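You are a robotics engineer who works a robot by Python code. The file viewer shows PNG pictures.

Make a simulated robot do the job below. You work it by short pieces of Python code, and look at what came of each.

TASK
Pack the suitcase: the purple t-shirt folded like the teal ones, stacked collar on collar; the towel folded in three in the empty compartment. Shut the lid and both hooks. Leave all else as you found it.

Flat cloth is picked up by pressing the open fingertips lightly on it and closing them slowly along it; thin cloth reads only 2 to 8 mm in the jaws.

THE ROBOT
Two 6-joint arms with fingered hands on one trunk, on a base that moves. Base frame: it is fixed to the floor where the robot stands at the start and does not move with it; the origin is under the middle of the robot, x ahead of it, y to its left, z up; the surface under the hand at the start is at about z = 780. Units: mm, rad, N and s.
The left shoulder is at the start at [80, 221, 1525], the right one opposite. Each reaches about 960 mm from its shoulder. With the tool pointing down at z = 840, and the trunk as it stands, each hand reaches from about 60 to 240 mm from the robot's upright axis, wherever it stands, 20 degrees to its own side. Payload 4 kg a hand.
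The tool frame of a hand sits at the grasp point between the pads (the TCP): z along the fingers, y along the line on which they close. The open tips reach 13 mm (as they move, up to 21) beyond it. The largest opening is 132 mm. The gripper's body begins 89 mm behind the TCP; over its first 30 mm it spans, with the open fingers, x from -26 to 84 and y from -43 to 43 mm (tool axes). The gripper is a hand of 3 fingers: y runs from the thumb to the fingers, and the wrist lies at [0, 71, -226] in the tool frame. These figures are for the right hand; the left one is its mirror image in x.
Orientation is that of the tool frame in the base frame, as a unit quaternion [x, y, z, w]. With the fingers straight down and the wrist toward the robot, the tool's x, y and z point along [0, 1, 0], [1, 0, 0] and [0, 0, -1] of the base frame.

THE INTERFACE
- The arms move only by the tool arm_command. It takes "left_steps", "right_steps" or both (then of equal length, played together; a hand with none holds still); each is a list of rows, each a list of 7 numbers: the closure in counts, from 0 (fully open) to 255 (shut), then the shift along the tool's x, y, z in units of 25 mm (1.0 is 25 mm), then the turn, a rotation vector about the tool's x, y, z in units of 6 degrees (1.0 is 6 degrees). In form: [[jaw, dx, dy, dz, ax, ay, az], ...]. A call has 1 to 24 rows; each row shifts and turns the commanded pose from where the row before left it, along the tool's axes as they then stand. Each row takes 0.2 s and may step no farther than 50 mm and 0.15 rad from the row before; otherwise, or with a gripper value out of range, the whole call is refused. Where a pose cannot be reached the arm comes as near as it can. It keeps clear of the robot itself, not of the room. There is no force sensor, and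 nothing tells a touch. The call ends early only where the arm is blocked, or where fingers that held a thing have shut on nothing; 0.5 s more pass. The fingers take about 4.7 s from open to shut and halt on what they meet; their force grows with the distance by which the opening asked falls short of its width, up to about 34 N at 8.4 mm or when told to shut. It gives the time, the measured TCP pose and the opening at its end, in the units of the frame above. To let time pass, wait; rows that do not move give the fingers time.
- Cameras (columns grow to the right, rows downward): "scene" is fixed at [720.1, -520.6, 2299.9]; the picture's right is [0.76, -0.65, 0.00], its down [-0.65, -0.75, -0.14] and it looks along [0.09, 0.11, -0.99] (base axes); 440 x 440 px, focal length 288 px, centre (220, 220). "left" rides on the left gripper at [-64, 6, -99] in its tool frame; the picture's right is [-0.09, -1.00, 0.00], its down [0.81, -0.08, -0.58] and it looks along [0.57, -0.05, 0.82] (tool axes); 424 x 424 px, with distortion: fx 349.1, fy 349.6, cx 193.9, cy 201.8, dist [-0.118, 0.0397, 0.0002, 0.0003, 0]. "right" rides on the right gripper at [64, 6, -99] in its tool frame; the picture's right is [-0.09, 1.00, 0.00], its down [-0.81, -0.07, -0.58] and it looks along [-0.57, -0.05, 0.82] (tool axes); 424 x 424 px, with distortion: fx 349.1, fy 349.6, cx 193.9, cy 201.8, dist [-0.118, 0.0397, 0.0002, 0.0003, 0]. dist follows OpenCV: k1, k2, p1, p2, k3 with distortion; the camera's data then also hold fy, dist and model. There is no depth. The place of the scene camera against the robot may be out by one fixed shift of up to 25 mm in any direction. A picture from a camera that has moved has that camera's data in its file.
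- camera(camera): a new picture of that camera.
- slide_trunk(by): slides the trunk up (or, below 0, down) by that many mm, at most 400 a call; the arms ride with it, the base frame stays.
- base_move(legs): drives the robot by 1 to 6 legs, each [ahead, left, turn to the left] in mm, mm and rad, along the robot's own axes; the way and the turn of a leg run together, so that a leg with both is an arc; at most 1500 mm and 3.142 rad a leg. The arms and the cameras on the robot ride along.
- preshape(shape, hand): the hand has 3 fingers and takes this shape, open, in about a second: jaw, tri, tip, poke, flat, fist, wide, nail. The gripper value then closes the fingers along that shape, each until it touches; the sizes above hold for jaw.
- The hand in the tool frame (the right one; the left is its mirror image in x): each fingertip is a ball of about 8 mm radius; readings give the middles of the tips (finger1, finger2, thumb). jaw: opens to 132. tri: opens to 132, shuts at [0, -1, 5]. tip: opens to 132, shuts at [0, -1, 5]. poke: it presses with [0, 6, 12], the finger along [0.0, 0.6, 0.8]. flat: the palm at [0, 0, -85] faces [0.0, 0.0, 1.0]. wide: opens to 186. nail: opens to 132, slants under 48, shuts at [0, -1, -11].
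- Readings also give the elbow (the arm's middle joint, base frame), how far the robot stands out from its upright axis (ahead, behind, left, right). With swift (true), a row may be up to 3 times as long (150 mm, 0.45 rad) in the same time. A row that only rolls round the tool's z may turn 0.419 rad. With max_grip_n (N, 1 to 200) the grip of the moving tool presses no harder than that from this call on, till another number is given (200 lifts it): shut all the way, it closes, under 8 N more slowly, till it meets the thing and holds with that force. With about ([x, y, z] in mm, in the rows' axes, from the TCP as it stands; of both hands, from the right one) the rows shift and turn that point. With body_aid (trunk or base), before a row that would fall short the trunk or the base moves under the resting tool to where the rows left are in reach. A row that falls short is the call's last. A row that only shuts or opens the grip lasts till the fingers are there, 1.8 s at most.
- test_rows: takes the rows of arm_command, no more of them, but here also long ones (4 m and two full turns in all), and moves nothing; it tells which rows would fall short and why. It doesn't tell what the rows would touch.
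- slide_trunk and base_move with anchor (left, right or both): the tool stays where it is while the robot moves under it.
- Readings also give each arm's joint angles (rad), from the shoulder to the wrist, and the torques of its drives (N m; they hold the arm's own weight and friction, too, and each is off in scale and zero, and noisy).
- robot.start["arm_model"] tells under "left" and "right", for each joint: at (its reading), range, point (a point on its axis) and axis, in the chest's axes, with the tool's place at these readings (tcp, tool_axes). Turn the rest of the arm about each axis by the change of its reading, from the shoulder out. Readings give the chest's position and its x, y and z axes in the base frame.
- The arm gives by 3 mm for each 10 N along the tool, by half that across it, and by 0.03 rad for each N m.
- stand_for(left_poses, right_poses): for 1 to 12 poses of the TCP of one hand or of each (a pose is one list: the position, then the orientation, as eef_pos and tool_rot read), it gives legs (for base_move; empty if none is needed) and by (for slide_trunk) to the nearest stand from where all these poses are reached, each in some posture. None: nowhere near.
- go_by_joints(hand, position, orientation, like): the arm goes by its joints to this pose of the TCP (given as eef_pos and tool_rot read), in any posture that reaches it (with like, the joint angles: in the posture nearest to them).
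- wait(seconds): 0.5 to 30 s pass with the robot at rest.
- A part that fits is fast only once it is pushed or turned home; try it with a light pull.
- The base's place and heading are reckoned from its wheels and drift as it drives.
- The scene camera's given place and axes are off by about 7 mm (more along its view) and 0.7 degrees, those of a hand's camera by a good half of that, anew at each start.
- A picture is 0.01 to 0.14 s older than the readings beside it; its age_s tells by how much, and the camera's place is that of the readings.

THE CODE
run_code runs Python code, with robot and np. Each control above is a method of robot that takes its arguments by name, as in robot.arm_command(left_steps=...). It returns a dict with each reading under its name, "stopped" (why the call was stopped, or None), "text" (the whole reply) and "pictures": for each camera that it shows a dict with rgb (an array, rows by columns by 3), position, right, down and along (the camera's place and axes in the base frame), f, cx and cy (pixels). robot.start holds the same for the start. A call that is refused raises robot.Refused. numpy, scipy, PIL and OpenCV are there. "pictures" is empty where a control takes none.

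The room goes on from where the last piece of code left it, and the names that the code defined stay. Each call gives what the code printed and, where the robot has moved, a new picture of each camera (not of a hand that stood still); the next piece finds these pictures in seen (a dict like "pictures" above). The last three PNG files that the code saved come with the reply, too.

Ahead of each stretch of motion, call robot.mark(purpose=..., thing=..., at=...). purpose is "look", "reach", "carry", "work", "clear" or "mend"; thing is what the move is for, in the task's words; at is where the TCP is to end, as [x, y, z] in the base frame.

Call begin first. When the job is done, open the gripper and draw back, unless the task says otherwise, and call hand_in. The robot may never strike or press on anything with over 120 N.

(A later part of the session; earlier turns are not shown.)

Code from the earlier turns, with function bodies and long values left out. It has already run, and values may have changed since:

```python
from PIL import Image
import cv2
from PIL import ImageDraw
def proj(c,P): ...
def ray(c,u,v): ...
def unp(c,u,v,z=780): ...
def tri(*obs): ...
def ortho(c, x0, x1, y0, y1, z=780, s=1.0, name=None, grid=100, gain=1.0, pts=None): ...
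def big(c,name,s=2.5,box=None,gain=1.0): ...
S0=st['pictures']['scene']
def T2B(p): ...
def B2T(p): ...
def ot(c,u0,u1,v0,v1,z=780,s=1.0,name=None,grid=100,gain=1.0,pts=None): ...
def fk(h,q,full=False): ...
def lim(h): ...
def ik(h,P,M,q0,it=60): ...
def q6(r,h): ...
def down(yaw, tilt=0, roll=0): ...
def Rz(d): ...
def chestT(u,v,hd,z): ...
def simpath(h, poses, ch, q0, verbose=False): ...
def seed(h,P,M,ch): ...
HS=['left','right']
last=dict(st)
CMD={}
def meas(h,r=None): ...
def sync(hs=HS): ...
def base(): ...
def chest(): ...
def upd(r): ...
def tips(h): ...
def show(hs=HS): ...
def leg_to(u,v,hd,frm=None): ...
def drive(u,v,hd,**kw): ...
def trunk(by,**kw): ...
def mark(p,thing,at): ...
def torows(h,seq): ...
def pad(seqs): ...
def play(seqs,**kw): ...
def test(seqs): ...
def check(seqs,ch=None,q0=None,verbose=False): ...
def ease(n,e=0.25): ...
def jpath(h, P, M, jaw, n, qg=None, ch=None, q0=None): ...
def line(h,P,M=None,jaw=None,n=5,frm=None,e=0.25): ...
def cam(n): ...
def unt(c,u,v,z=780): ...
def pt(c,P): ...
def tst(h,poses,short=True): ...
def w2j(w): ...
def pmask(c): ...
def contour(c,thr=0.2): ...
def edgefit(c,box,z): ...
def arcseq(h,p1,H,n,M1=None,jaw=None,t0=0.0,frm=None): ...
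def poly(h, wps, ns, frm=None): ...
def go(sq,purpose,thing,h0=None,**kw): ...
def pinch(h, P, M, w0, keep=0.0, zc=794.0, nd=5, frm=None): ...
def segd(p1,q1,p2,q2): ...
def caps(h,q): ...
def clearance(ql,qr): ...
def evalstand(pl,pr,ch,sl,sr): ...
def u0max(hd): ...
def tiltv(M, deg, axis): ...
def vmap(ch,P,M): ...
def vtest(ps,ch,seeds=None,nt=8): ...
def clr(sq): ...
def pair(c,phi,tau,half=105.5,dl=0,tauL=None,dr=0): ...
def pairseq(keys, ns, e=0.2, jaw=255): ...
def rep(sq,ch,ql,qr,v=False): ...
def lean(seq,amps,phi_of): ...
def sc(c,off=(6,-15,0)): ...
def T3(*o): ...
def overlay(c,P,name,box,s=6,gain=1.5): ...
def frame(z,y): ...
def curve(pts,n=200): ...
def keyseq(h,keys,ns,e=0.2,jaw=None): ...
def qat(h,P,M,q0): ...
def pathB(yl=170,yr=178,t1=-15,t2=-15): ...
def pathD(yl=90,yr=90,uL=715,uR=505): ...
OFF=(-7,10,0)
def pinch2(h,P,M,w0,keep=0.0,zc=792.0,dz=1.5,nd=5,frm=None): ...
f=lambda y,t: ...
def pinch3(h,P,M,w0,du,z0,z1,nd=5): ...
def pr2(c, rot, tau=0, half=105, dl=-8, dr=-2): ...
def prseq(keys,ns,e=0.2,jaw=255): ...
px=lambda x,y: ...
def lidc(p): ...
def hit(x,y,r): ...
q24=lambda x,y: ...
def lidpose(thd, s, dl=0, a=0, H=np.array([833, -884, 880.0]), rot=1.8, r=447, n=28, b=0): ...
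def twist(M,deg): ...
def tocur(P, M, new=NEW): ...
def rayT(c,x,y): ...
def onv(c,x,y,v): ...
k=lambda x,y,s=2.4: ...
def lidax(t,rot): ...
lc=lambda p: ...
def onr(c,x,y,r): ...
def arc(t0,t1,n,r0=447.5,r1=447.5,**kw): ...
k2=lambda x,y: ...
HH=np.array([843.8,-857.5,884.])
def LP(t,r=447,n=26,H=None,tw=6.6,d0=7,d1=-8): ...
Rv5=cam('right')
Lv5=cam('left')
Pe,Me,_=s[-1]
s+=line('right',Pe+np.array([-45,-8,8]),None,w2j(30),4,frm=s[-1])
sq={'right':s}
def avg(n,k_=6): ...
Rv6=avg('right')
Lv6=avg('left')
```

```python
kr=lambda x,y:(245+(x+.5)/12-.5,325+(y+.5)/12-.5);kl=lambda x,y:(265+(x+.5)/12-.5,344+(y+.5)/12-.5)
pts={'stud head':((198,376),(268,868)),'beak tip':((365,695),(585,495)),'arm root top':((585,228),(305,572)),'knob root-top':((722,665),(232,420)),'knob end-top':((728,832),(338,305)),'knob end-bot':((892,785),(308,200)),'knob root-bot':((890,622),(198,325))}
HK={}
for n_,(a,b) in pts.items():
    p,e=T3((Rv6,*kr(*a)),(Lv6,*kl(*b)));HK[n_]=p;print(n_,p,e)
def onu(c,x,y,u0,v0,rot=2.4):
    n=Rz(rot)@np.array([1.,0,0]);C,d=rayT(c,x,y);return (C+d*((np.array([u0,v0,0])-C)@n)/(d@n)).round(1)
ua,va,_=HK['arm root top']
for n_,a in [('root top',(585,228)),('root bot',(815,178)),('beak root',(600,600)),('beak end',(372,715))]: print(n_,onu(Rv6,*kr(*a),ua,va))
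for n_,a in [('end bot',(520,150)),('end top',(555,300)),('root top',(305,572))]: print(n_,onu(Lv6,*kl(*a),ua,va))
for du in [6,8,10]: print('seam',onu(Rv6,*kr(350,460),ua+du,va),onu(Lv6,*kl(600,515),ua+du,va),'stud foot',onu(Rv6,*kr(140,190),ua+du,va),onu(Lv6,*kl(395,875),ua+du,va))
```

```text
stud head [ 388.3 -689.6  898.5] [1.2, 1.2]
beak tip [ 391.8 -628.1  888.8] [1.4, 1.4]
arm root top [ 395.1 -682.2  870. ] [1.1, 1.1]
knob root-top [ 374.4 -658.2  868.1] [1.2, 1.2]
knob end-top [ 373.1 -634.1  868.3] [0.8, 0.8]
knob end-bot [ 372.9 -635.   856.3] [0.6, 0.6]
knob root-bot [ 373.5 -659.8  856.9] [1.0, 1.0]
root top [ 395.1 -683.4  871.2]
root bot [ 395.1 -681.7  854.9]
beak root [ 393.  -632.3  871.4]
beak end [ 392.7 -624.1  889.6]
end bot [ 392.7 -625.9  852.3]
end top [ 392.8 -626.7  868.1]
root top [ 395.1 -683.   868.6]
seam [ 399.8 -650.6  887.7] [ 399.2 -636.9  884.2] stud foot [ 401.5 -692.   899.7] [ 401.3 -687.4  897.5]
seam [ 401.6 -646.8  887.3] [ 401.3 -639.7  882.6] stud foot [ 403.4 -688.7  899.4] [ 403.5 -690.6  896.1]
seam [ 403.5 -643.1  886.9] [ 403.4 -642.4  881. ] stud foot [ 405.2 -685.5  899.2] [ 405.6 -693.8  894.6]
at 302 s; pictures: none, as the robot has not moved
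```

```python
ROT=2.4
def hookpose(Pv,phi,rho=24,tan=-14,depth=0,w=60,rot=None,roll=None,tilt=0):
    # Pv: pivot point at the depth of the fingertip centres; fingers' middle at rho,tan in the hook's frame
    R=Rz(ROT if rot is None else rot);f_=np.radians(phi);eu=R@np.array([1.,0,0])
    e_r=R@np.array([0,np.cos(f_),np.sin(f_)]);e_t=R@np.array([0,-np.sin(f_),np.cos(f_)])
    g=np.radians(phi if roll is None else roll);y=-(R@np.array([0,-np.sin(g),np.cos(g)]))
    M=tiltv(frame(eu,y),tilt,R@np.array([0,1.,0]))
    F=np.array(Pv,float)+rho*e_r+tan*e_t+depth*eu
    return F-M@np.array([0,w/2+8,5.]),M
PvL=np.array([383.5,-675,862.]);PvR=PvL+Rz(ROT)@np.array([0,-400,0])
cp,cR=chest()
for cz in [1380,1420,1450]:
    ch=(np.array([cp[0],cp[1],cz]),cR);print('---',cz)
    for h,Pv,sds in [('right',PvR,[q6(last,'right'),[0,0,1.2,-2.8,-1.3,0],[0,-.3,1.2,0,1.3,-2.8]]),('left',PvL,[[0.2,0,1.2,2.5,-1.3,0.5],[0.2,0,1.2,0.3,1.3,2.7],[0,0,1.2,-2.5,-1.3,0],[0,0,1.2,0,1.3,-2.7]])]:
        for sd in sds:
            ps=[hookpose(Pv,0,tan=-22,depth=-50)]+[hookpose(Pv,p) for p in (0,22,45,68,90)]
            o=simpath(h,ps,ch,sd);print(h,[round(x[0]) for x in o],round(min(x[1] for x in o),2),np.round(o[0][4],2),np.round(o[1][4],2),np.round(o[-1][4],2))
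```

```text
--- 1380
right [48, 53, 0, 0, 0, 0] 0.0 [-0.13 -0.41  1.41 -2.86 -1.27 -0.11] [-0.1  -0.31  1.37 -2.86 -1.21 -0.09] [-0.2  -0.4   1.68 -1.79 -0.93  0.36]
right [48, 53, 0, 0, 0, 0] 0.0 [-0.13 -0.41  1.41 -2.86 -1.27 -0.11] [-0.1  -0.31  1.37 -2.86 -1.21 -0.09] [-0.2  -0.4   1.68 -1.79 -0.93  0.36]
right [53, 49, 24, 0, 0, 0] 0.0 [-0.11 -0.42  1.43  0.09  1.26 -3.  ] [-0.09 -0.32  1.4   0.07  1.19 -3.  ] [-0.2  -0.4   1.68  1.35  0.93 -2.78]
left [106, 97, 11, 0, 0, 0] 0.0 [-0.14 -0.41  1.37  2.86 -1.31 -0.12] [-0.11 -0.31  1.34  2.86 -1.23 -0.09] [-0.   -0.41  1.68  1.9  -0.75 -0.44]
left [1, 7, 0, 0, 0, 0] 0.0 [-0.15 -0.41  1.42  0.12  1.27  3.  ] [-0.12 -0.31  1.38  0.09  1.2   3.  ] [-0.   -0.41  1.68 -1.24  0.75  2.7 ]
left [41, 48, 127, 195, 239, 261] 0.0 [-0.16 -0.41  1.41 -2.86 -1.27 -0.14] [-0.12 -0.31  1.37 -2.86 -1.21 -0.11] [-0.2  -0.41  1.51 -2.86 -0.67 -0.82]
left [59, 53, 78, 101, 120, 128] 0.0 [-0.15 -0.42  1.43  0.12  1.26 -3.  ] [-0.11 -0.32  1.39  0.09  1.19 -3.  ] [-0.06 -0.43  1.72 -1.22  0.69 -3.  ]
--- 1420
right [51, 56, 0, 0, 0, 0] 0.0 [-0.13 -0.33  1.21 -2.86 -1.4  -0.1 ] [-0.1  -0.24  1.17 -2.86 -1.34 -0.08] [-0.2  -0.35  1.52 -1.87 -0.96  0.5 ]
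right [51, 56, 0, 0, 0, 0] 0.0 [-0.13 -0.33  1.21 -2.86 -1.4  -0.1 ] [-0.1  -0.24  1.17 -2.86 -1.34 -0.08] [-0.2  -0.35  1.52 -1.87 -0.96  0.5 ]
right [51, 47, 13, 0, 0, 0] 0.0 [-0.12 -0.34  1.23  0.09  1.38 -3.  ] [-0.09 -0.24  1.19  0.07  1.32 -3.  ] [-0.2  -0.35  1.52  1.27  0.96 -2.64]
left [110, 101, 15, 0, 0, 0] 0.0 [-0.14 -0.33  1.16  2.86 -1.44 -0.1 ] [-0.11 -0.23  1.13  2.86 -1.37 -0.08] [-0.   -0.36  1.52  2.01 -0.79 -0.59]
left [5, 10, 0, 0, 0, 0] 0.0 [-0.15 -0.33  1.21  0.12  1.39  3.  ] [-0.12 -0.23  1.18  0.09  1.33  3.  ] [-0.   -0.36  1.52 -1.13  0.79  2.55]
left [44, 51, 131, 197, 238, 253] 0.0 [-0.16 -0.33  1.2  -2.86 -1.4  -0.12] [-0.12 -0.23  1.16 -2.86 -1.34 -0.1 ] [-0.19 -0.36  1.34 -2.86 -0.76 -0.95]
left [56, 51, 84, 116, 143, 162] 0.0 [-0.15 -0.34  1.23  0.11  1.38 -3.  ] [-0.11 -0.24  1.19  0.09  1.32 -3.  ] [-0.09 -0.41  1.6  -1.09  0.71 -3.  ]
--- 1450
right [53, 59, 0, 0, 0, 0] 0.0 [-0.13 -0.26  1.02 -2.86 -1.51 -0.09] [-0.1  -0.16  0.98 -2.86 -1.45 -0.07] [-0.2  -0.31  1.38 -1.93 -0.99  0.6 ]
right [53, 59, 0, 0, 0, 0] 0.0 [-0.13 -0.26  1.02 -2.86 -1.51 -0.09] [-0.1  -0.16  0.98 -2.86 -1.45 -0.07] [-0.2  -0.31  1.38 -1.93 -0.99  0.6 ]
right [49, 45, 4, 0, 0, 0] 0.0 [-0.12 -0.27  1.05  0.09  1.49 -3.  ] [-0.09 -0.17  1.    0.07  1.43 -3.  ] [-0.2  -0.31  1.38  1.21  0.99 -2.54]
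left [113, 104, 17, 0, 0, 0] 0.0 [-0.14 -0.25  0.97  2.86 -1.55 -0.09] [-0.11 -0.16  0.94  2.86 -1.48 -0.07] [-0.   -0.31  1.39  2.09 -0.83 -0.7 ]
left [8, 12, 0, 0, 0, 0] 0.0 [-0.15 -0.25  1.03  0.12  1.5   3.  ] [-0.12 -0.16  0.99  0.09  1.44  3.  ] [-0.   -0.31  1.39 -1.05  0.83  2.44]
left [46, 53, 134, 199, 238, 250] 0.0 [-0.16 -0.25  1.02 -2.86 -1.51 -0.11] [-0.12 -0.16  0.97 -2.86 -1.45 -0.09] [-0.19 -0.32  1.2  -2.86 -0.83 -1.04]
left [53, 49, 90, 127, 160, 187] 0.0 [-0.15 -0.26  1.04  0.11  1.49 -3.  ] [-0.11 -0.17  1.    0.09  1.44 -3.  ] [-0.11 -0.38  1.5  -1.    0.72 -3.  ]
at 302 s; pictures: none, as the robot has not moved
```

```python
WH=84
def hookpose(Pv,phi,rho=33,tan=-14,depth=0,w=WH,rot=None,tilt=0,r0=36,r1=96):
    R=Rz(ROT if rot is None else rot);f_=np.radians(phi);eu=R@np.array([1.,0,0])
    e_r=R@np.array([0,np.cos(f_),np.sin(f_)]);e_t=R@np.array([0,-np.sin(f_),np.cos(f_)])
    g=np.radians(r0+(r1-r0)*phi/90);y=-(R@np.array([0,-np.sin(g),np.cos(g)]))
    M=tiltv(frame(eu,y),tilt,R@np.array([0,1.,0]))
    F=np.array(Pv,float)+rho*e_r+tan*e_t+depth*eu
    return F-M@np.array([-12,w/2+8,5.]),M
DZ=70
up=np.array([0,0,DZ])
pl_=hookpose(PvL,0,tan=-20,depth=-55);pr_=hookpose(PvR,0,tan=-20,depth=-55);print(pl_[0],pr_[0])
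sl=keyseq('left',[((260,-500,975),tiltv(down(170),-45,(0.6,0.8,0))),(pl_[0]+up,pl_[1])],[11,13],jaw=w2j(WH))
sl=jpath('left',pl_[0]+up,pl_[1],w2j(WH),24,qg=[-0.1,-0.25,1.3,2.5,-1.1,-0.3])
sr=line('right',pr_[0]+up,pr_[1],w2j(WH),14)
sq={'left':sl,'right':sr};qq=check(sq);clr(sq);test(sq)
print([np.round(x[0]) for x in sl[::3]])
ch=(cp-up,cR)
for h,Pv in [('left',PvL),('right',PvR)]:
    ps=[hookpose(Pv,0,tan=-20,depth=-55)]+[hookpose(Pv,p) for p in (0,22,45,68,93)]
    simpath(h,ps,ch,qq[h],True)
```

```text
[ 323.81 -683.6   875.4 ] [  340.56 -1083.25   875.4 ]
left n 24 err 0.0 margin 0.06 elbow z 1125 maxdq 0.13 step 37 mm 0.175 rad qend [-0.08 -0.34  1.22  2.81 -1.29 -0.46]
right n 14 err 0.2 margin 0.28 elbow z 1124 maxdq 0.09 step 18 mm 0.047 rad qend [-0.2  -0.34  1.22 -2.58 -1.38  0.25]
arm clearance 240
every row is in reach
left fingertips at the last pose, as now bent (base frame): [[487.0, -549.0, 930.0], [493.0, -568.0, 916.0], [498.0, -588.0, 966.0]]
right fingertips at the last pose, as now bent (base frame): [[613.0, -952.0, 921.0], [607.0, -933.0, 935.0], [617.0, -968.0, 964.0]]
[array([ 172., -371.,  976.]), array([ 239., -430.,  952.]), array([ 304., -516.,  941.]), array([ 347., -602.,  950.]), array([ 365., -669.,  969.]), array([ 367., -706.,  985.]), array([ 356., -711.,  983.]), array([ 334., -693.,  958.])]
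l [ 324. -684.  875.] e0.0 m0.06 el [-143. -643. 1065.] q [-0.08 -0.34  1.22  2.81 -1.29 -0.46] dq0.00
l [ 379. -681.  881.] e0.0 m0.08 el [-102. -645. 1057.] q [-0.06 -0.23  1.17  2.78 -1.24 -0.42] dq0.11
l [ 379. -686.  884.] e0.0 m0.29 el [-113. -648. 1059.] q [-0.02 -0.26  1.25  2.58 -1.14 -0.5 ] dq0.21
l [ 379. -693.  885.] e0.0 m0.49 el [-125. -649. 1061.] q [-0.   -0.3   1.34  2.38 -1.01 -0.57] dq0.20
l [ 380. -701.  883.] e0.0 m0.67 el [-135. -648. 1063.] q [-0.02 -0.32  1.41  2.19 -0.87 -0.64] dq0.19
l [ 380. -711.  877.] e0.1 m0.81 el [-143. -644. 1065.] q [-0.06 -0.34  1.48  1.99 -0.7  -0.69] dq0.20
r [  341. -1083.   875.] e0.1 m0.28 el [ -120. -1109.  1064.] q [-0.2  -0.34  1.22 -2.58 -1.38  0.25] dq0.00
r [  396. -1081.   881.] e0.1 m0.25 el [  -81. -1097.  1057.] q [-0.15 -0.23  1.17 -2.61 -1.31  0.26] dq0.11
r [  396. -1085.   884.] e0.0 m0.45 el [  -90. -1101.  1058.] q [-0.19 -0.26  1.25 -2.41 -1.24  0.35] dq0.21
r [  396. -1092.   885.] e0.0 m0.65 el [ -101. -1105.  1060.] q [-0.2  -0.29  1.33 -2.21 -1.14  0.44] dq0.20
r [  396. -1101.   883.] e0.0 m0.84 el [ -111. -1106.  1062.] q [-0.19 -0.32  1.41 -2.03 -1.02  0.52] dq0.18
r [  397. -1110.   877.] e0.1 m0.81 el [ -121. -1104.  1064.] q [-0.14 -0.34  1.48 -1.83 -0.87  0.6 ] dq0.19
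at 302 s; pictures: scene
```

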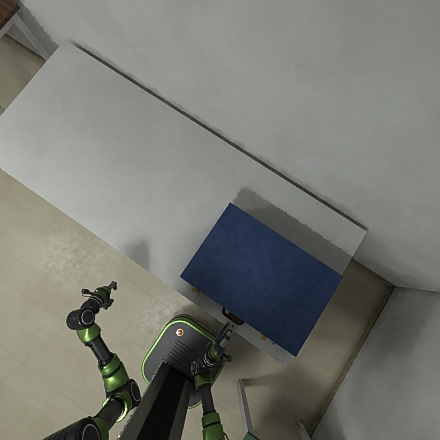

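```python
R0={'left':46,'right':38}
pl_=hookpose(PvL,0,tan=-20,depth=-50,r0=R0['left']);pr_=hookpose(PvR,0,tan=-20,depth=-50,r0=R0['right'])
jl=jpath('left',pl_[0]+up,pl_[1],w2j(WH),30,qg=[-0.1,-0.25,1.3,2.5,-1.1,-0.3])
ll=line('left',pl_[0]+up,None,None,30,e=0.12)
sl=[(0.45*a[0]+0.55*b[0],a[1],a[2]) for a,b in zip(jl,ll)]
print(max((p+m@np.array([x,y,13]))[0] for p,m,j in sl for x in (-20,20) for y in (-58,58)))
sr=line('right',pr_[0]+up,pr_[1],w2j(WH),16)
sq={'left':sl,'right':sr};qq=check(sq)
r=go(sq,'reach','hooks')
if r is not None and not r.get('stopped'):
    mark('reach','hooks',pl_[0]);trunk(-DZ);show()
Rv7=avg('right',3);Lv7=avg('left',3);big(Rv7,'r.png',2.4,None,1.6);big(Lv7,'l.png',2.4,None,1.6)
```

```text
349.7230942730256
left n 30 err 0.1 margin 0.18 elbow z 1125 maxdq 0.12 step 20 mm 0.138 rad qend [-0.05 -0.34  1.22  2.68 -1.24 -0.53]
right n 16 err 0.2 margin 0.31 elbow z 1124 maxdq 0.07 step 16 mm 0.044 rad qend [-0.2  -0.33  1.22 -2.56 -1.37  0.28]
t 310.0 base [-118.05 -870.2     2.88] chest z 1500.5
left P [ 329.71 -687.05  936.9 ] cmd-P [-0.69 -1.55  1.2 ] z [1.   0.04 0.  ] yaw 92.2 w 82.7 jaw 93
   tips [[-11.8, 48.5, 4.5], [12.6, 50.7, 5.0], [-0.3, -49.7, 4.8]] q [-0.05 -0.34  1.22  2.67 -1.25 -0.54] tq [ 0.6   1.53  6.97  0.27 -0.83 -0.19]
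right P [  345.96 -1082.32   944.4 ] cmd-P [-0.36 -1.86 -0.39] z [ 1.    0.04 -0.  ] yaw 92.3 w 83.6 jaw 93
   tips [[12.6, 49.4, 4.9], [-11.9, 49.6, 5.5], [-0.2, -50.8, 4.0]] q [-0.21 -0.34  1.23 -2.55 -1.37  0.27] tq [-0.44  1.51  5.32 -0.42 -0.66 -0.1 ]
t 311.6 base [-118.05 -870.2     2.88] chest z 1430.6
left P [ 329.44 -687.28  867.5 ] cmd-P [0. 0. 0.] z [1.   0.04 0.  ] yaw 92.2 w 82.7 jaw 93
   tips [[-11.8, 48.5, 4.5], [12.6, 50.7, 5.0], [-0.3, -49.7, 4.8]] q [-0.05 -0.34  1.22  2.67 -1.24 -0.54] tq [ 1.07  1.23  6.58  0.15 -1.02 -0.15]
right P [  345.21 -1082.43   874.4 ] cmd-P [0. 0. 0.] z [ 1.    0.04 -0.  ] yaw 92.3 w 83.6 jaw 93
   tips [[12.6, 49.4, 4.9], [-11.9, 49.6, 5.5], [-0.2, -50.8, 4.0]] q [-0.21 -0.34  1.23 -2.55 -1.37  0.27] tq [-0.28  1.51  5.74 -0.38 -0.92  0.08]
at 312 s; pictures: scene, right, left, r.png, l.png
```

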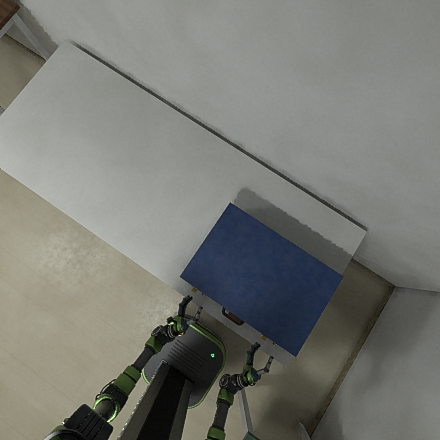

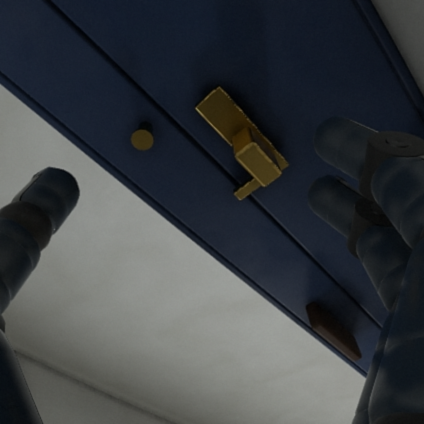

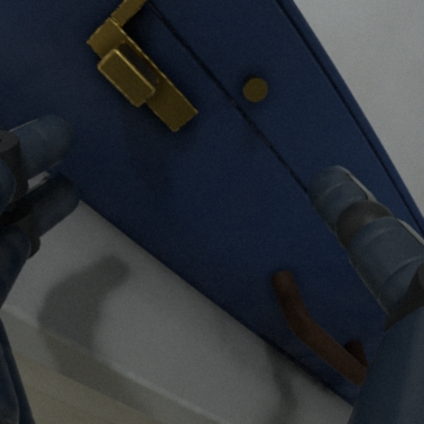

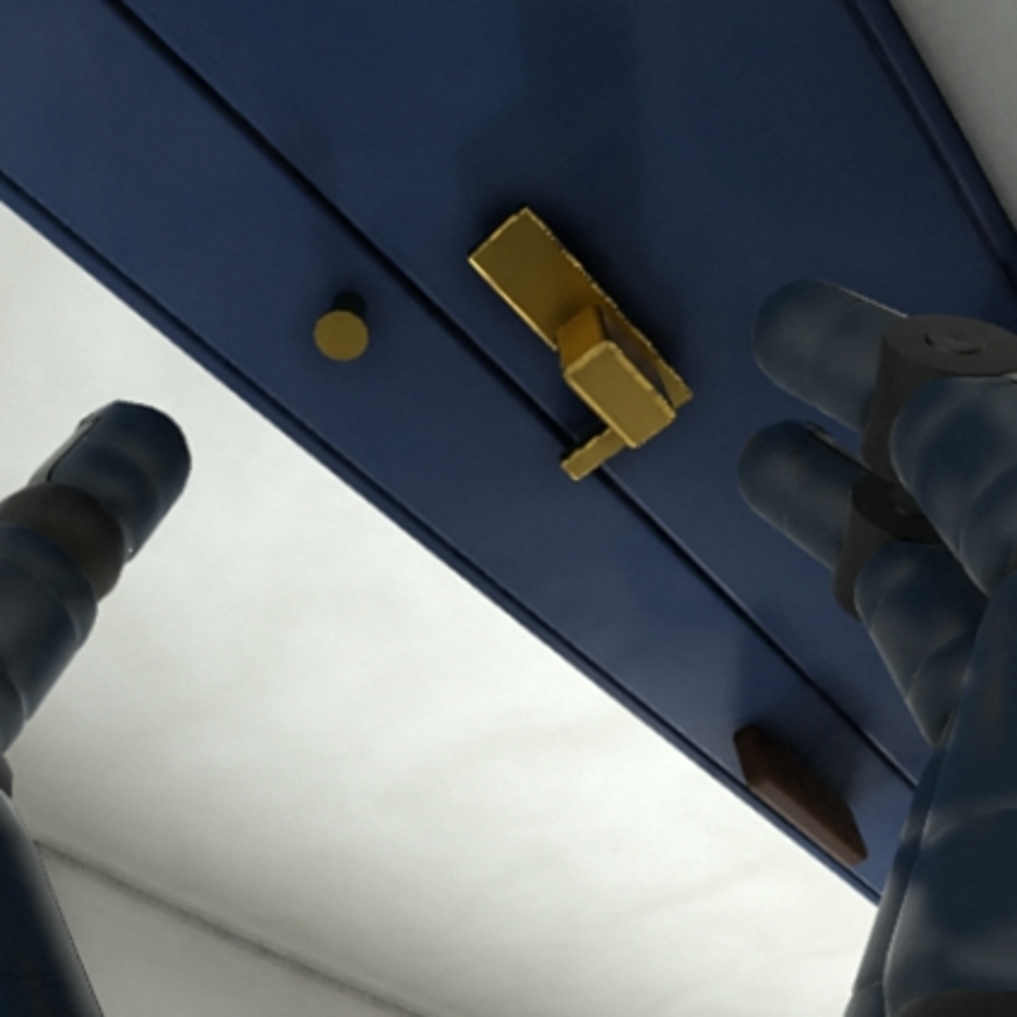

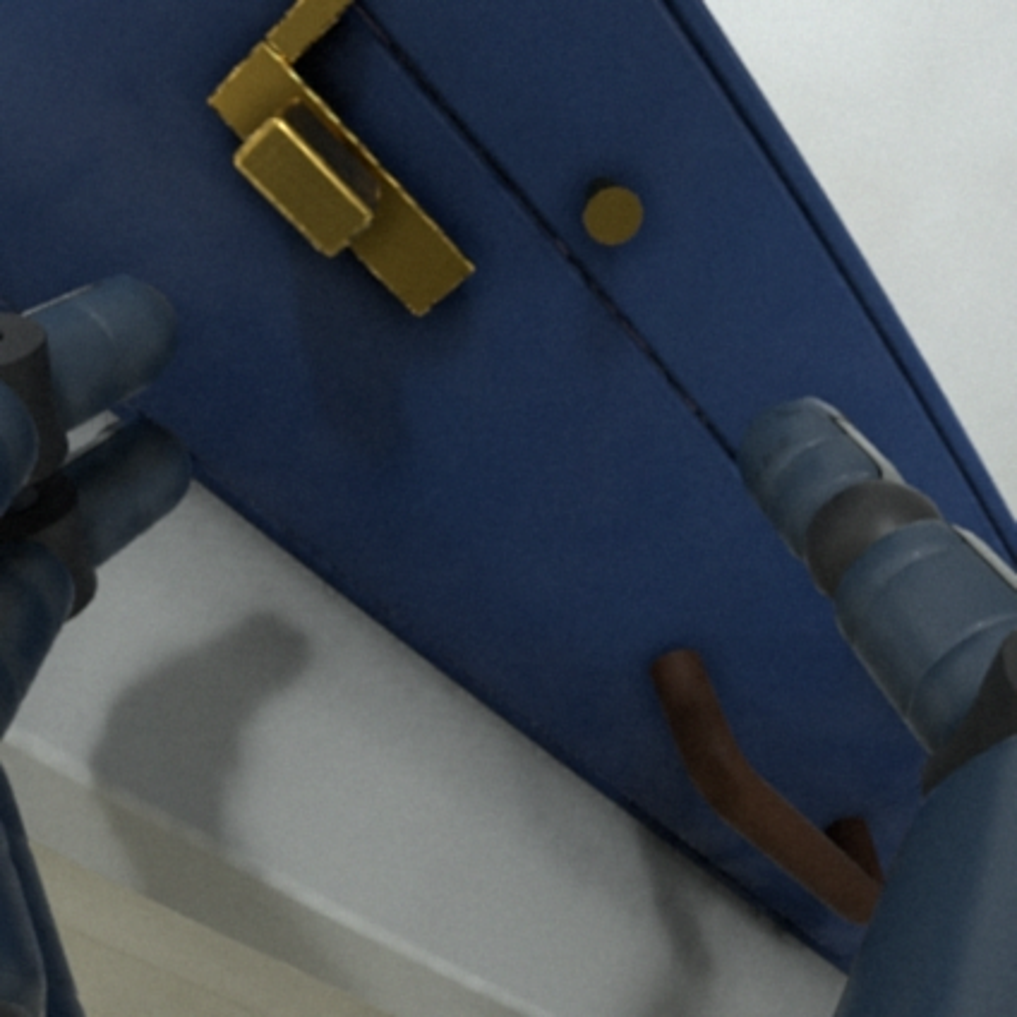

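```python
def front(c,P0,name,s=6,hv=65,z0=830,z1=935,gain=1.8,rot=None,pts=None):
    R=Rz(ROT if rot is None else rot);bs=np.arange(hv,-hv,-1/s);zs=np.arange(z1,z0,-1/s);Bv,Z=np.meshgrid(bs,zs)
    P=np.array([P0[0],P0[1],0])+Bv[...,None]*(R@np.array([0,1.,0]))+Z[...,None]*np.array([0,0,1.])
    Rb=np.stack([T2B(e) for e in np.eye(3)],1);uv=proj(c,P@Rb.T).astype(np.float32)
    im=cv2.remap(c['rgb'],uv[...,0],uv[...,1],cv2.INTER_CUBIC);I=Image.fromarray(np.clip(im*float(gain),0,255).astype(np.uint8));D=ImageDraw.Draw(I,'RGBA')
    for z in range(int(np.ceil(z0/10)*10),z1,10): D.line([(0,(z1-z)*s),(I.width,(z1-z)*s)],fill=(255,255,255,50));D.text((2,(z1-z)*s),str(z),fill=(255,255,255,255))
    for b in range(-60,61,10): D.line([((hv-b)*s,0),((hv-b)*s,I.height)],fill=(255,255,255,50));D.text(((hv-b)*s+2,2),str(b),fill=(255,255,255,255))
    if name: I.save(name)
    return I
print('L stud',T3((Lv7,*k(612,215)),(Lv6,*kl(268,868))),T3((Lv7,*k(612,215)),(Rv6,*kr(198,376))))
print('L root top',T3((Lv7,*k(475,268)),(Rv6,*kr(585,228))),'L knob end-bot',T3((Lv7,*k(232,160)),(Rv6,*kr(892,785))))
print('tab L-end',T3((Rv7,*k(866,852)),(Rv6,*k(520,508))),'tab R-end',T3((Rv7,*k(742,742)),(Rv6,*k(443,178))))
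for du in (-4,0,4):
    a=[onu(Lv7,*k(*p),394.5+du,-675) for p in [(475,268),(420,318),(207,101)]];b=[onu(Rv7,*k(*p),411.3+du,-1075) for p in [(468,260),(527,207),(693,397)]]
    print(du,np.linalg.norm(a[1]-a[2]).round(1),np.linalg.norm(b[1]-b[2]).round(1),a,b)
front(Lv7,(394.5,-675),'a.png');front(Rv7,(411.3,-1074.6),'b.png')
```

```text
L stud (array([ 388.1, -690.6,  898. ]), [1.1, 1.1]) (array([ 388.1, -691.1,  899.3]), [0.4, 0.4])
L root top (array([ 394.8, -683.9,  870.9]), [0.4, 0.4]) L knob end-bot (array([ 372.5, -636.9,  856.9]), [0.3, 0.3])
tab L-end (array([ 391.5, -839.4,  910.5]), [0.1, 0.1]) tab R-end (array([ 405.8, -908. ,  912.9]), [2.5, 2.5])
-4 57.8 56.8 [array([ 390.8, -683. ,  871.4]), array([ 390.9, -683.7,  855.7]), array([ 388.4, -626. ,  855.4])] [array([  407.7, -1085.4,   869.6]), array([  407.7, -1085.4,   854. ]), array([  405.4, -1028.7,   854.7])]
0 59.3 58.2 [array([ 394.9, -684. ,  870.5]), array([ 394.9, -684.8,  854.4]), array([ 392.4, -625.6,  854.1])] [array([  411.7, -1084.2,   870.6]), array([  411.7, -1084.1,   854.6]), array([  409.2, -1026. ,   855.3])]
4 60.8 59.6 [array([ 398.9, -684.9,  869.5]), array([ 399. , -685.8,  853.1]), array([ 396.4, -625.1,  852.8])] [array([  415.6, -1082.9,   871.6]), array([  415.6, -1082.9,   855.2]), array([  413.1, -1023.4,   855.9])]
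at 312 s; pictures: a.png, b.png
```

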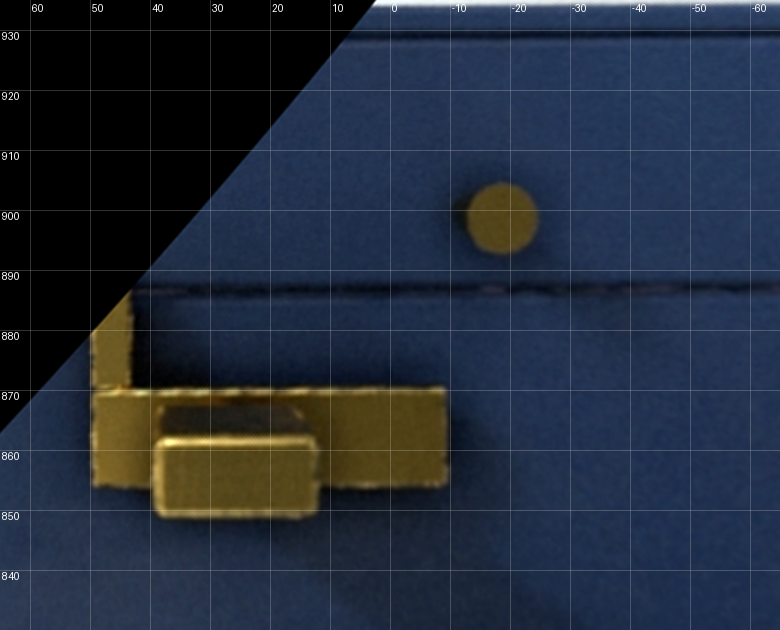

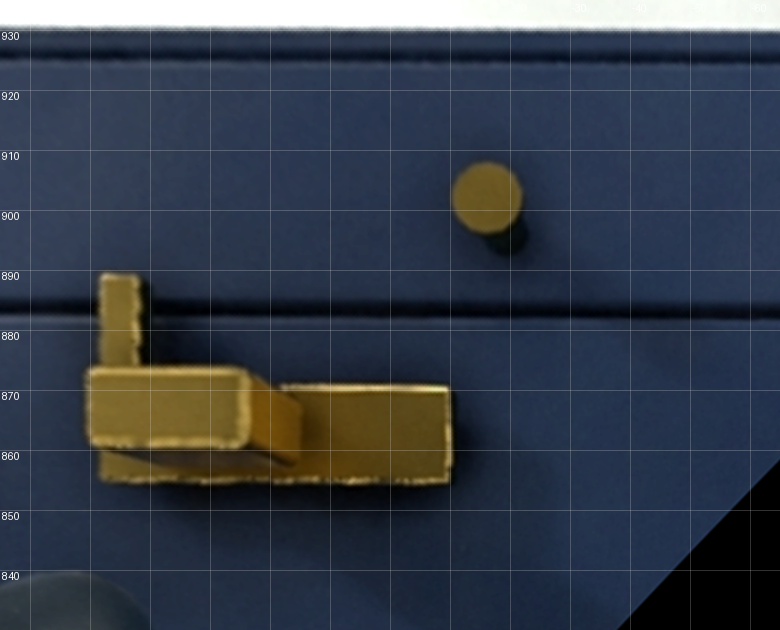

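```python
PvL=np.array([383.5,-676,862.3]);PvR=np.array([401.3,-1075.5,863.])
PV={'left':PvL,'right':PvR};J=w2j(WH)
def HP(h,phi,**kw): return hookpose(PV[h],phi,r0=R0[h],**kw)
sq={h:line(h,*HP(h,0,tan=-19),J,6) for h in HS}
sq['left']+=line('left',*HP('left',0,tan=-14),J,1,frm=sq['left'][-1],e=0)+[(*HP('left',p),J) for p in np.linspace(0,45,9)[1:]]
check(sq)
r=go(sq,'work','left hook',h0='left')
Rv8=cam('right');Lv8=cam('left');big(Lv8,'l.png',2,None,1.6)
front(Lv8,(394.5,-675),'a.png');front(Rv8,(412.3,-1074.6),'b.png')
```

```text
left n 15 err 0.1 margin 0.20 elbow z 1057 maxdq 0.05 step 10 mm 0.055 rad qend [ 0.01 -0.3   1.34  2.31 -0.98 -0.6 ]
right n 6 err 0.2 margin 0.27 elbow z 1056 maxdq 0.02 step 10 mm 0.000 rad qend [-0.15 -0.22  1.14 -2.59 -1.31  0.29]
t 315.1 base [-118.05 -870.2     2.88] chest z 1430.6
left P [ 379.64 -692.76  878.8 ] cmd-P [-0.38 -1.38  1.87] z [ 1.    0.04 -0.  ] yaw 92.5 w 83.5 jaw 93
   tips [[-11.8, 51.1, 4.3], [12.6, 50.7, 5.0], [-0.3, -49.7, 4.8]] q [-0.   -0.3   1.35  2.33 -0.98 -0.61] tq [ 0.63  4.06 10.28  0.14 -1.79 -0.44]
right P [  397.3  -1083.14   876.1 ] cmd-P [-0.69  0.19 -0.09] z [ 1.    0.04 -0.  ] yaw 92.3 w 83.6 jaw 93
   tips [[12.6, 49.4, 4.9], [-11.9, 49.6, 5.5], [-0.2, -50.8, 4.0]] q [-0.14 -0.23  1.16 -2.6  -1.31  0.29] tq [ 0.36  3.22  5.68 -0.25 -0.8  -0.01]
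at 315 s; pictures: scene, right, left, l.png, a.png, b.png
```

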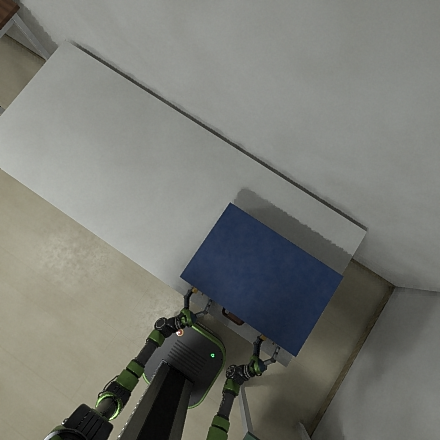

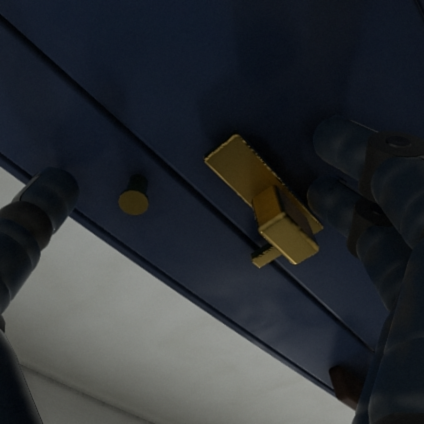

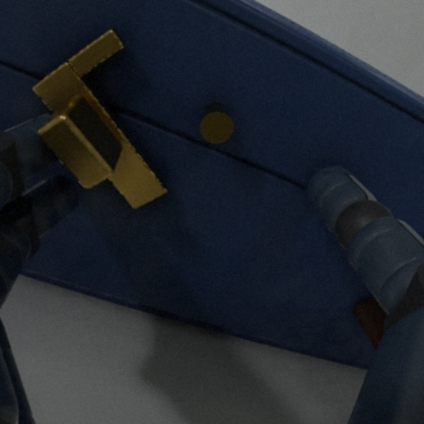

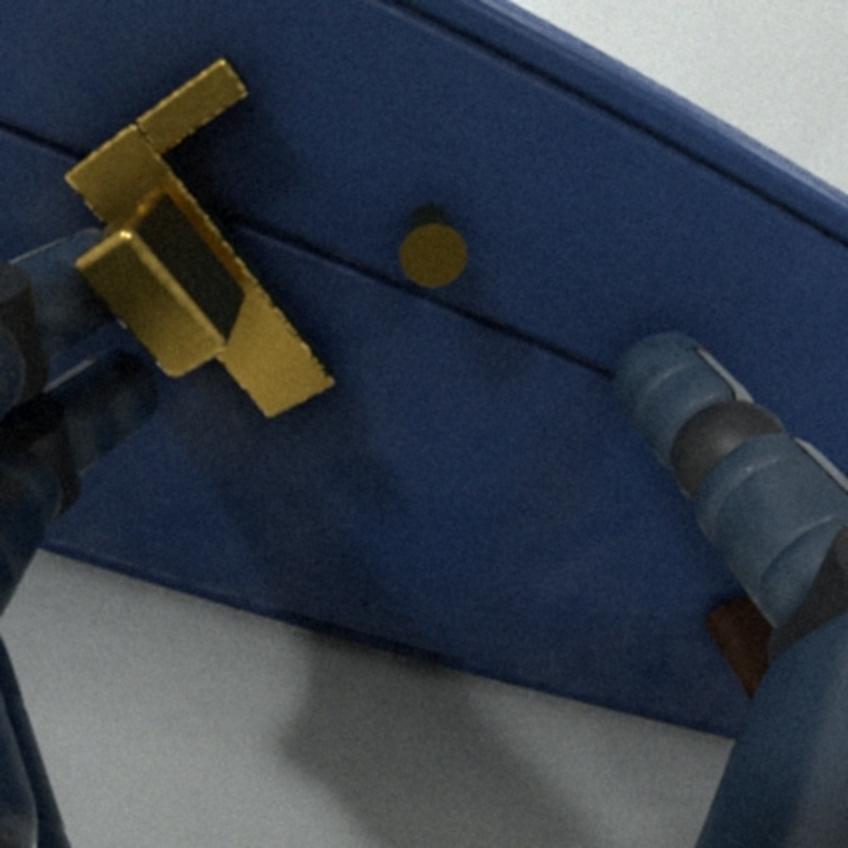

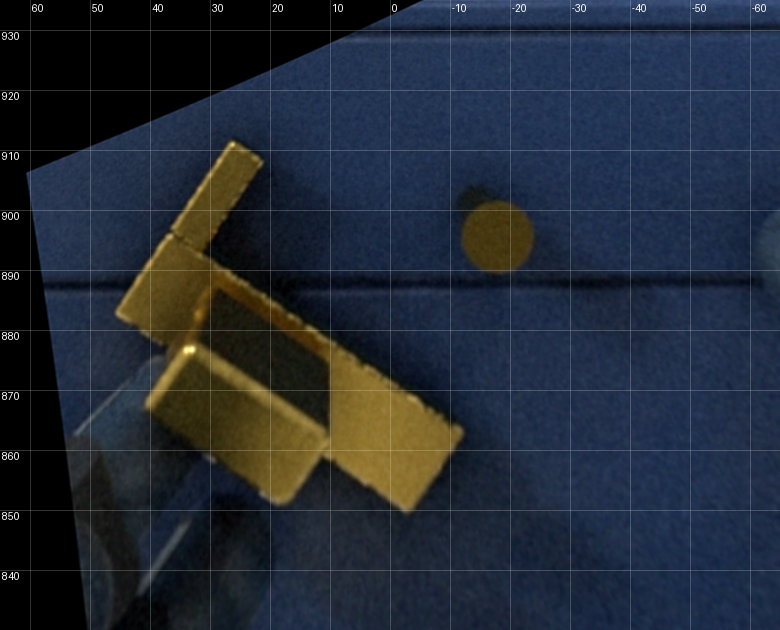

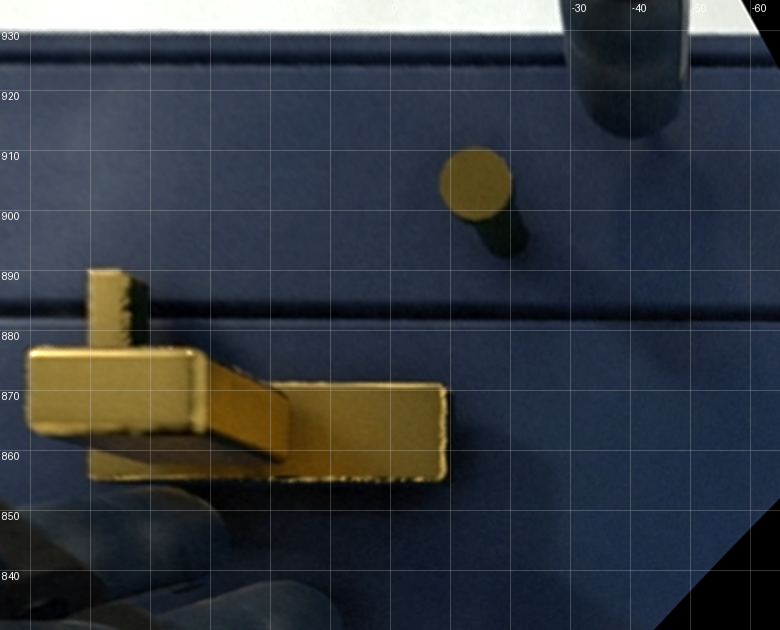

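```python
PV['left']=np.array([383.5,-673.8,862.3]);PV['right']=np.array([401.3,-1073.4,863.])
sl=[(*HP('left',p,rho=31.5),J) for p in np.linspace(47,102,12)[1:]]
sr=line('right',*HP('right',0,rho=31.5,tan=-14),J,2,e=0)+[(*HP('right',p,rho=31.5),J) for p in np.linspace(0,45,10)[1:]]
sq={'left':sl,'right':sr};check(sq)
r=go(sq,'work','hooks',h0='left')
Rv8=cam('right');Lv8=cam('left');big(Lv8,'l.png',2,None,1.6)
front(Lv8,(394.5,-675),'a.png');front(Rv8,(412.3,-1074.6),'b.png')
```

```text
left n 11 err 0.0 margin 0.60 elbow z 1062 maxdq 0.06 step 2 mm 0.048 rad qend [-0.08 -0.35  1.49  1.93 -0.65 -0.7 ]
right n 11 err 0.2 margin 0.27 elbow z 1057 maxdq 0.05 step 3 mm 0.056 rad qend [-0.21 -0.29  1.33 -2.2  -1.14  0.44]
t 318.0 base [-118.05 -870.2     2.88] chest z 1430.6
left P [ 380.52 -710.7   873.1 ] cmd-P [-0.38 -2.28  0.25] z [1.   0.05 0.  ] yaw 92.8 w 83.3 jaw 93
   tips [[-12.0, 49.4, 4.8], [12.6, 50.7, 5.0], [-0.3, -49.7, 4.8]] q [-0.09 -0.35  1.5   1.94 -0.64 -0.71] tq [-0.62  2.36  8.87 -0.08 -1.36 -0.31]
right P [  397.92 -1091.27   883.7 ] cmd-P [-0.84 -0.86  0.16] z [ 1.    0.05 -0.  ] yaw 92.6 w 83.8 jaw 93
   tips [[12.6, 49.4, 4.9], [-12.3, 50.1, 4.7], [-0.2, -50.8, 4.0]] q [-0.2  -0.29  1.33 -2.21 -1.13  0.45] tq [ 0.55  3.69  8.06 -0.34 -1.43  0.22]
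at 318 s; pictures: scene, right, left, l.png, a.png, b.png
```

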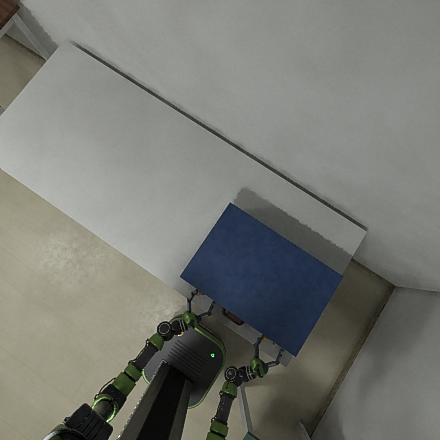

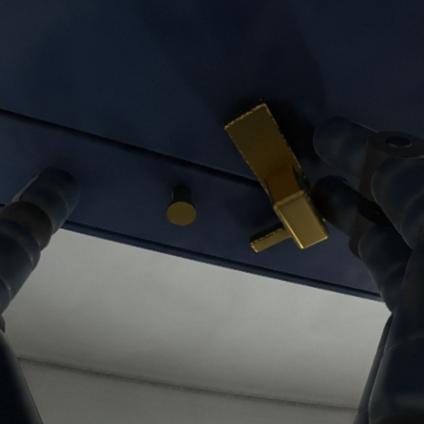

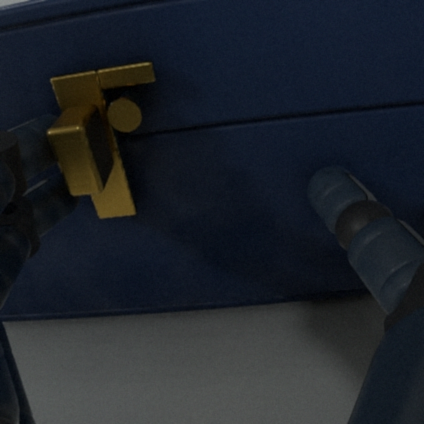

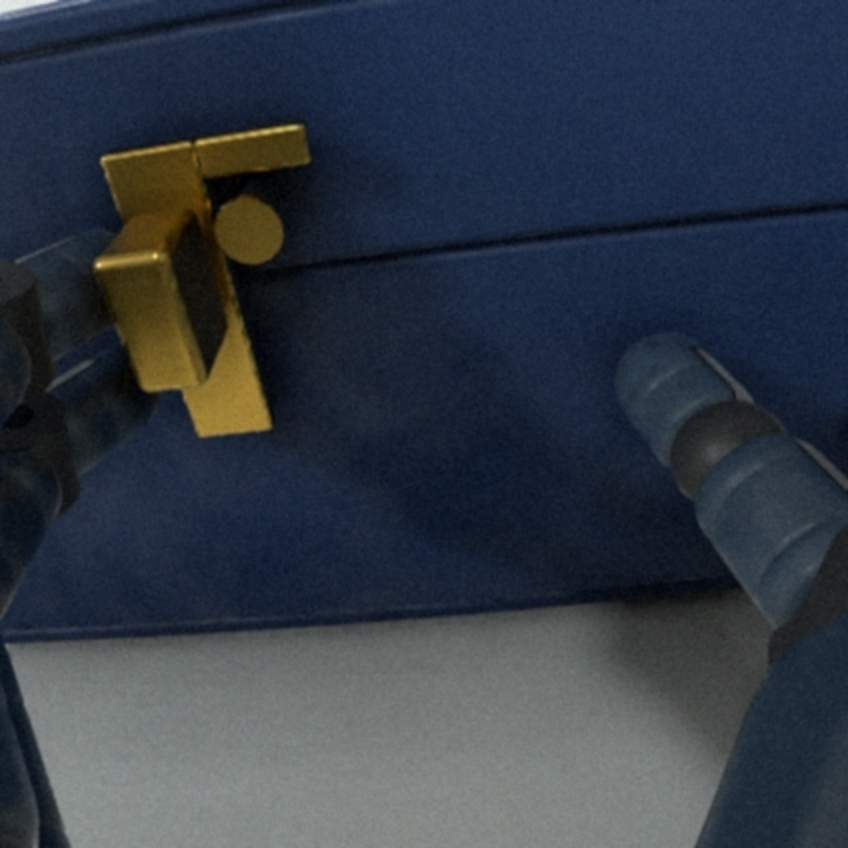

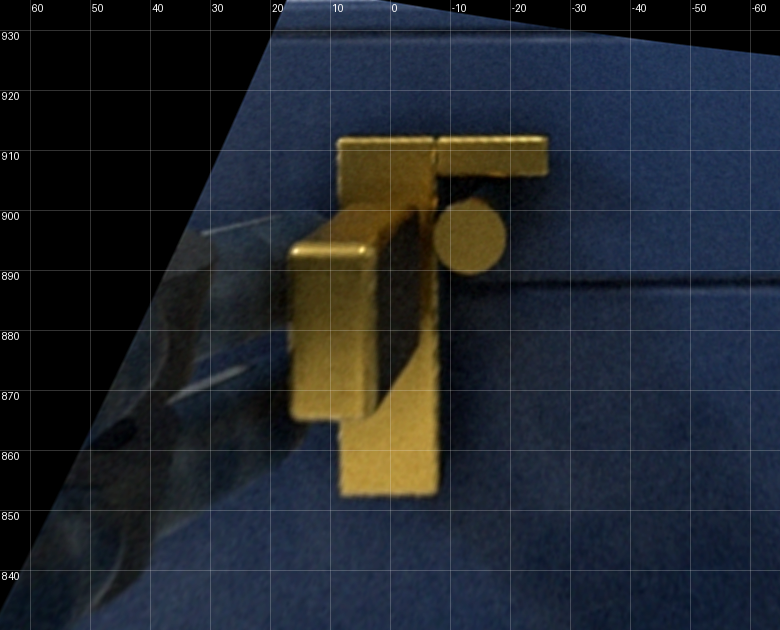

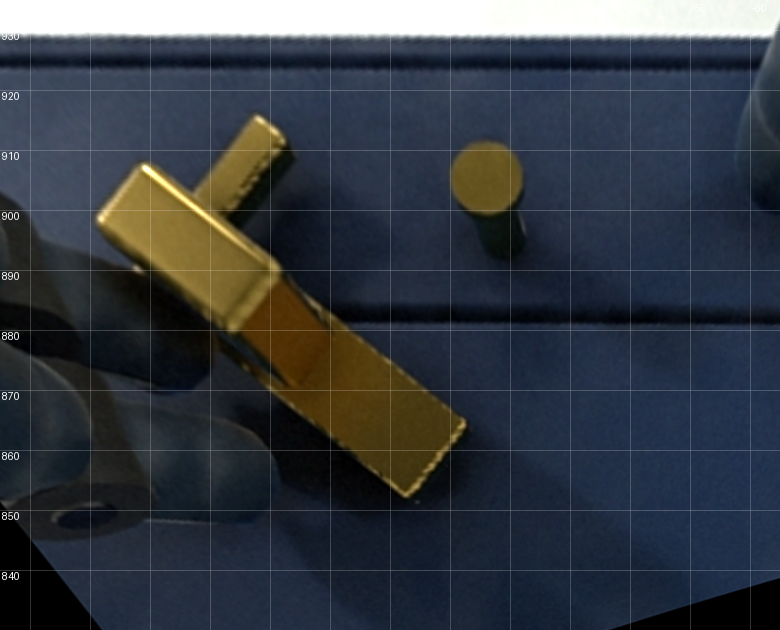

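```python
sl=[(*HP('left',p,rho=31.5),J) for p in [104,106,106,106,104,101,98]]
sr=[(*HP('right',p,rho=31.5),J) for p in np.linspace(45,100,13)[1:]]
sq={'left':sl,'right':sr};check(sq)
r=go(sq,'work','hooks',h0='right')
Rv8=cam('right');Lv8=cam('left')
front(Lv8,(394.5,-675),'a.png');front(Rv8,(412.3,-1074.6),'b.png')
```

```text
left n 7 err 0.1 margin 0.80 elbow z 1065 maxdq 0.03 step 1 mm 0.029 rad qend [-0.07 -0.34  1.48  1.95 -0.67 -0.7 ]
right n 12 err 0.2 margin 0.70 elbow z 1060 maxdq 0.05 step 2 mm 0.052 rad qend [-0.13 -0.34  1.49 -1.78 -0.83  0.62]
t 320.9 base [-118.05 -870.2     2.88] chest z 1430.6
left P [ 380.59 -709.69  874.5 ] cmd-P [-0.51 -1.81  0.08] z [1.   0.04 0.  ] yaw 92.6 w 82.1 jaw 93
   tips [[-11.3, 48.2, 5.1], [12.6, 50.7, 5.0], [-0.3, -49.7, 4.8]] q [-0.07 -0.35  1.49  1.96 -0.67 -0.71] tq [-0.9   1.48  8.35  0.05 -1.2  -0.2 ]
right P [  398.62 -1110.3    874.8 ] cmd-P [-0.72 -1.2  -0.84] z [1.   0.04 0.  ] yaw 92.6 w 83.8 jaw 93
   tips [[12.6, 49.4, 4.9], [-12.3, 50.1, 4.7], [-0.2, -50.8, 4.0]] q [-0.13 -0.35  1.49 -1.79 -0.83  0.63] tq [ 0.74  2.66  7.47 -0.05 -1.3   0.33]
at 321 s; pictures: scene, right, a.png, b.png
```

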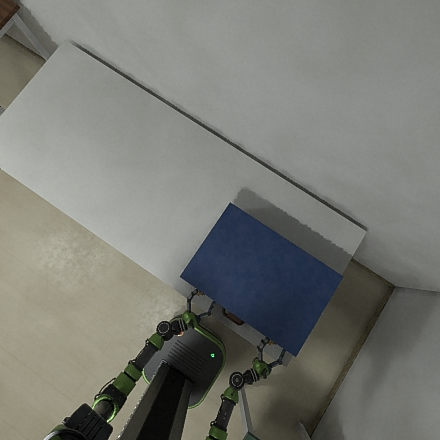

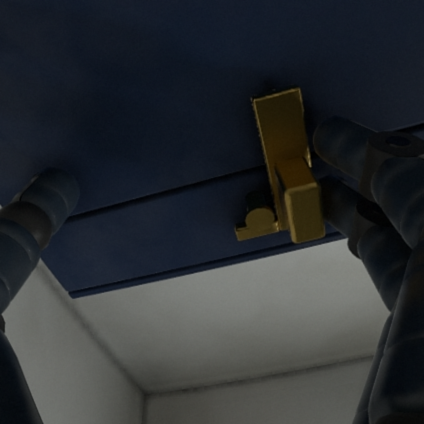

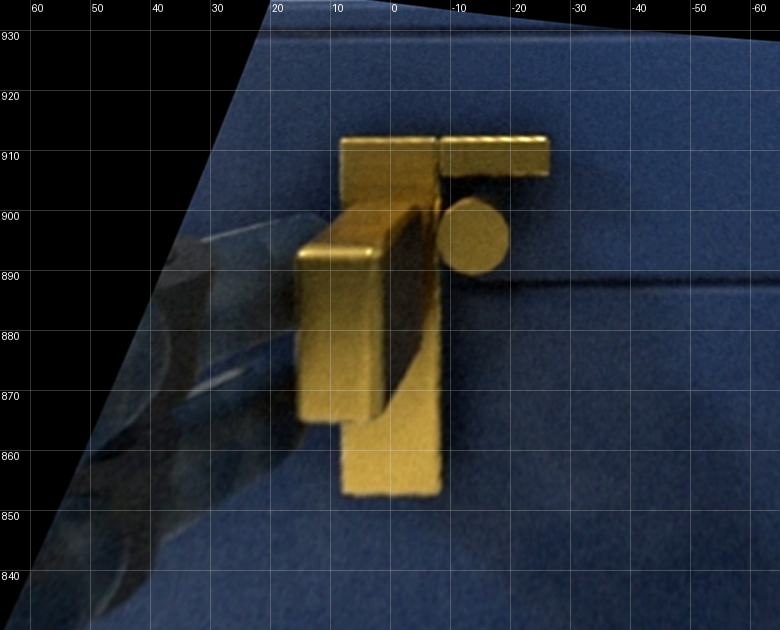

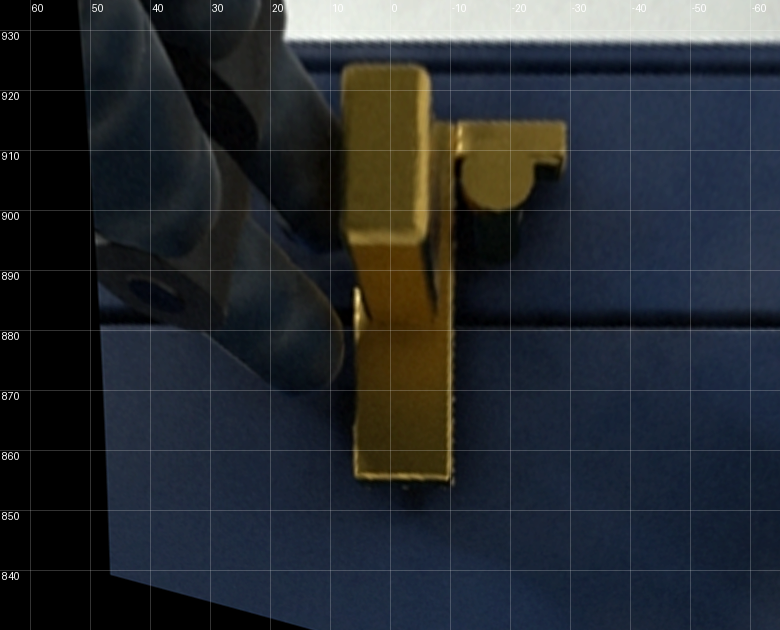

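```python
eu=Rz(ROT)@np.array([1.,0,0]);evv=Rz(ROT)@np.array([0,1.,0])
def retreat(d,dz):
    sq={}
    for h in HS:
        P=CMD[h][0]
        s=line(h,P+4*evv-6*eu,None,J-12,2,e=0)
        s+=line(h,P+8*evv-d*eu+np.array([0,0,dz]),None,0,10,frm=s[-1])
        sq[h]=s
    return sq
for d,dz in [(140,10),(120,0),(100,0),(80,0)]:
    sq=retreat(d,dz);t=robot.test_rows(**{h+'_steps':torows(h,s) for h,s in sq.items()})['text'];print(d,t[:200])
    if 'every row' in t: break
r=go(sq,'clear','hooks')
Rv9=avg('right',3);Lv9=avg('left',3)
big(Rv9,'r.png',2.2,None,1.7);big(Lv9,'l.png',2.2,None,1.7)
cs=cam('scene');A=ot(sc(S0,OFF),250,950,-1300,-450,884,0.8,None,50,1.2);B=ot(sc(cs,OFF),250,950,-1300,-450,932,0.8,None,50,1.2)
I=Image.new('RGB',(A.width*2,A.height));I.paste(A,(0,0));I.paste(B,(A.width,0));I.save('cmp.png')
```

```text
140 every row is in reach
left fingertips at the last pose, as now bent (base frame): [[407.0, -578.0, 904.0], [405.0, -572.0, 881.0], [434.0, -669.0, 875.0]]
right fingertips at the last pose, as now ben
t 324.8 base [-118.07 -870.3     2.88] chest z 1430.6
left P [ 239.72 -708.8   883.9 ] cmd-P [ 0.14 -0.57  0.68] z [ 1.    0.04 -0.  ] yaw 92.6 w 131.8 jaw 0
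   tips [[-11.8, 73.7, 5.1], [11.7, 74.1, 5.3], [-0.3, -75.1, 3.7]] q [-0.12 -0.68  1.67  2.16 -0.7  -0.93] tq [ 0.81 -5.13  7.4   0.22 -0.79 -0.13]
right P [  258.04 -1109.08   884.1 ] cmd-P [-0.36 -0.29 -0.14] z [1.   0.04 0.  ] yaw 92.5 w 131.3 jaw 0
   tips [[11.3, 74.2, 4.7], [-12.2, 74.3, 5.6], [0.2, -75.1, 3.7]] q [-0.5  -0.66  1.68 -1.66 -1.18  0.71] tq [-0.59 -2.98  6.21 -0.57 -0.43  0.  ]
at 325 s; pictures: scene, right, left, r.png, l.png, cmp.png
```

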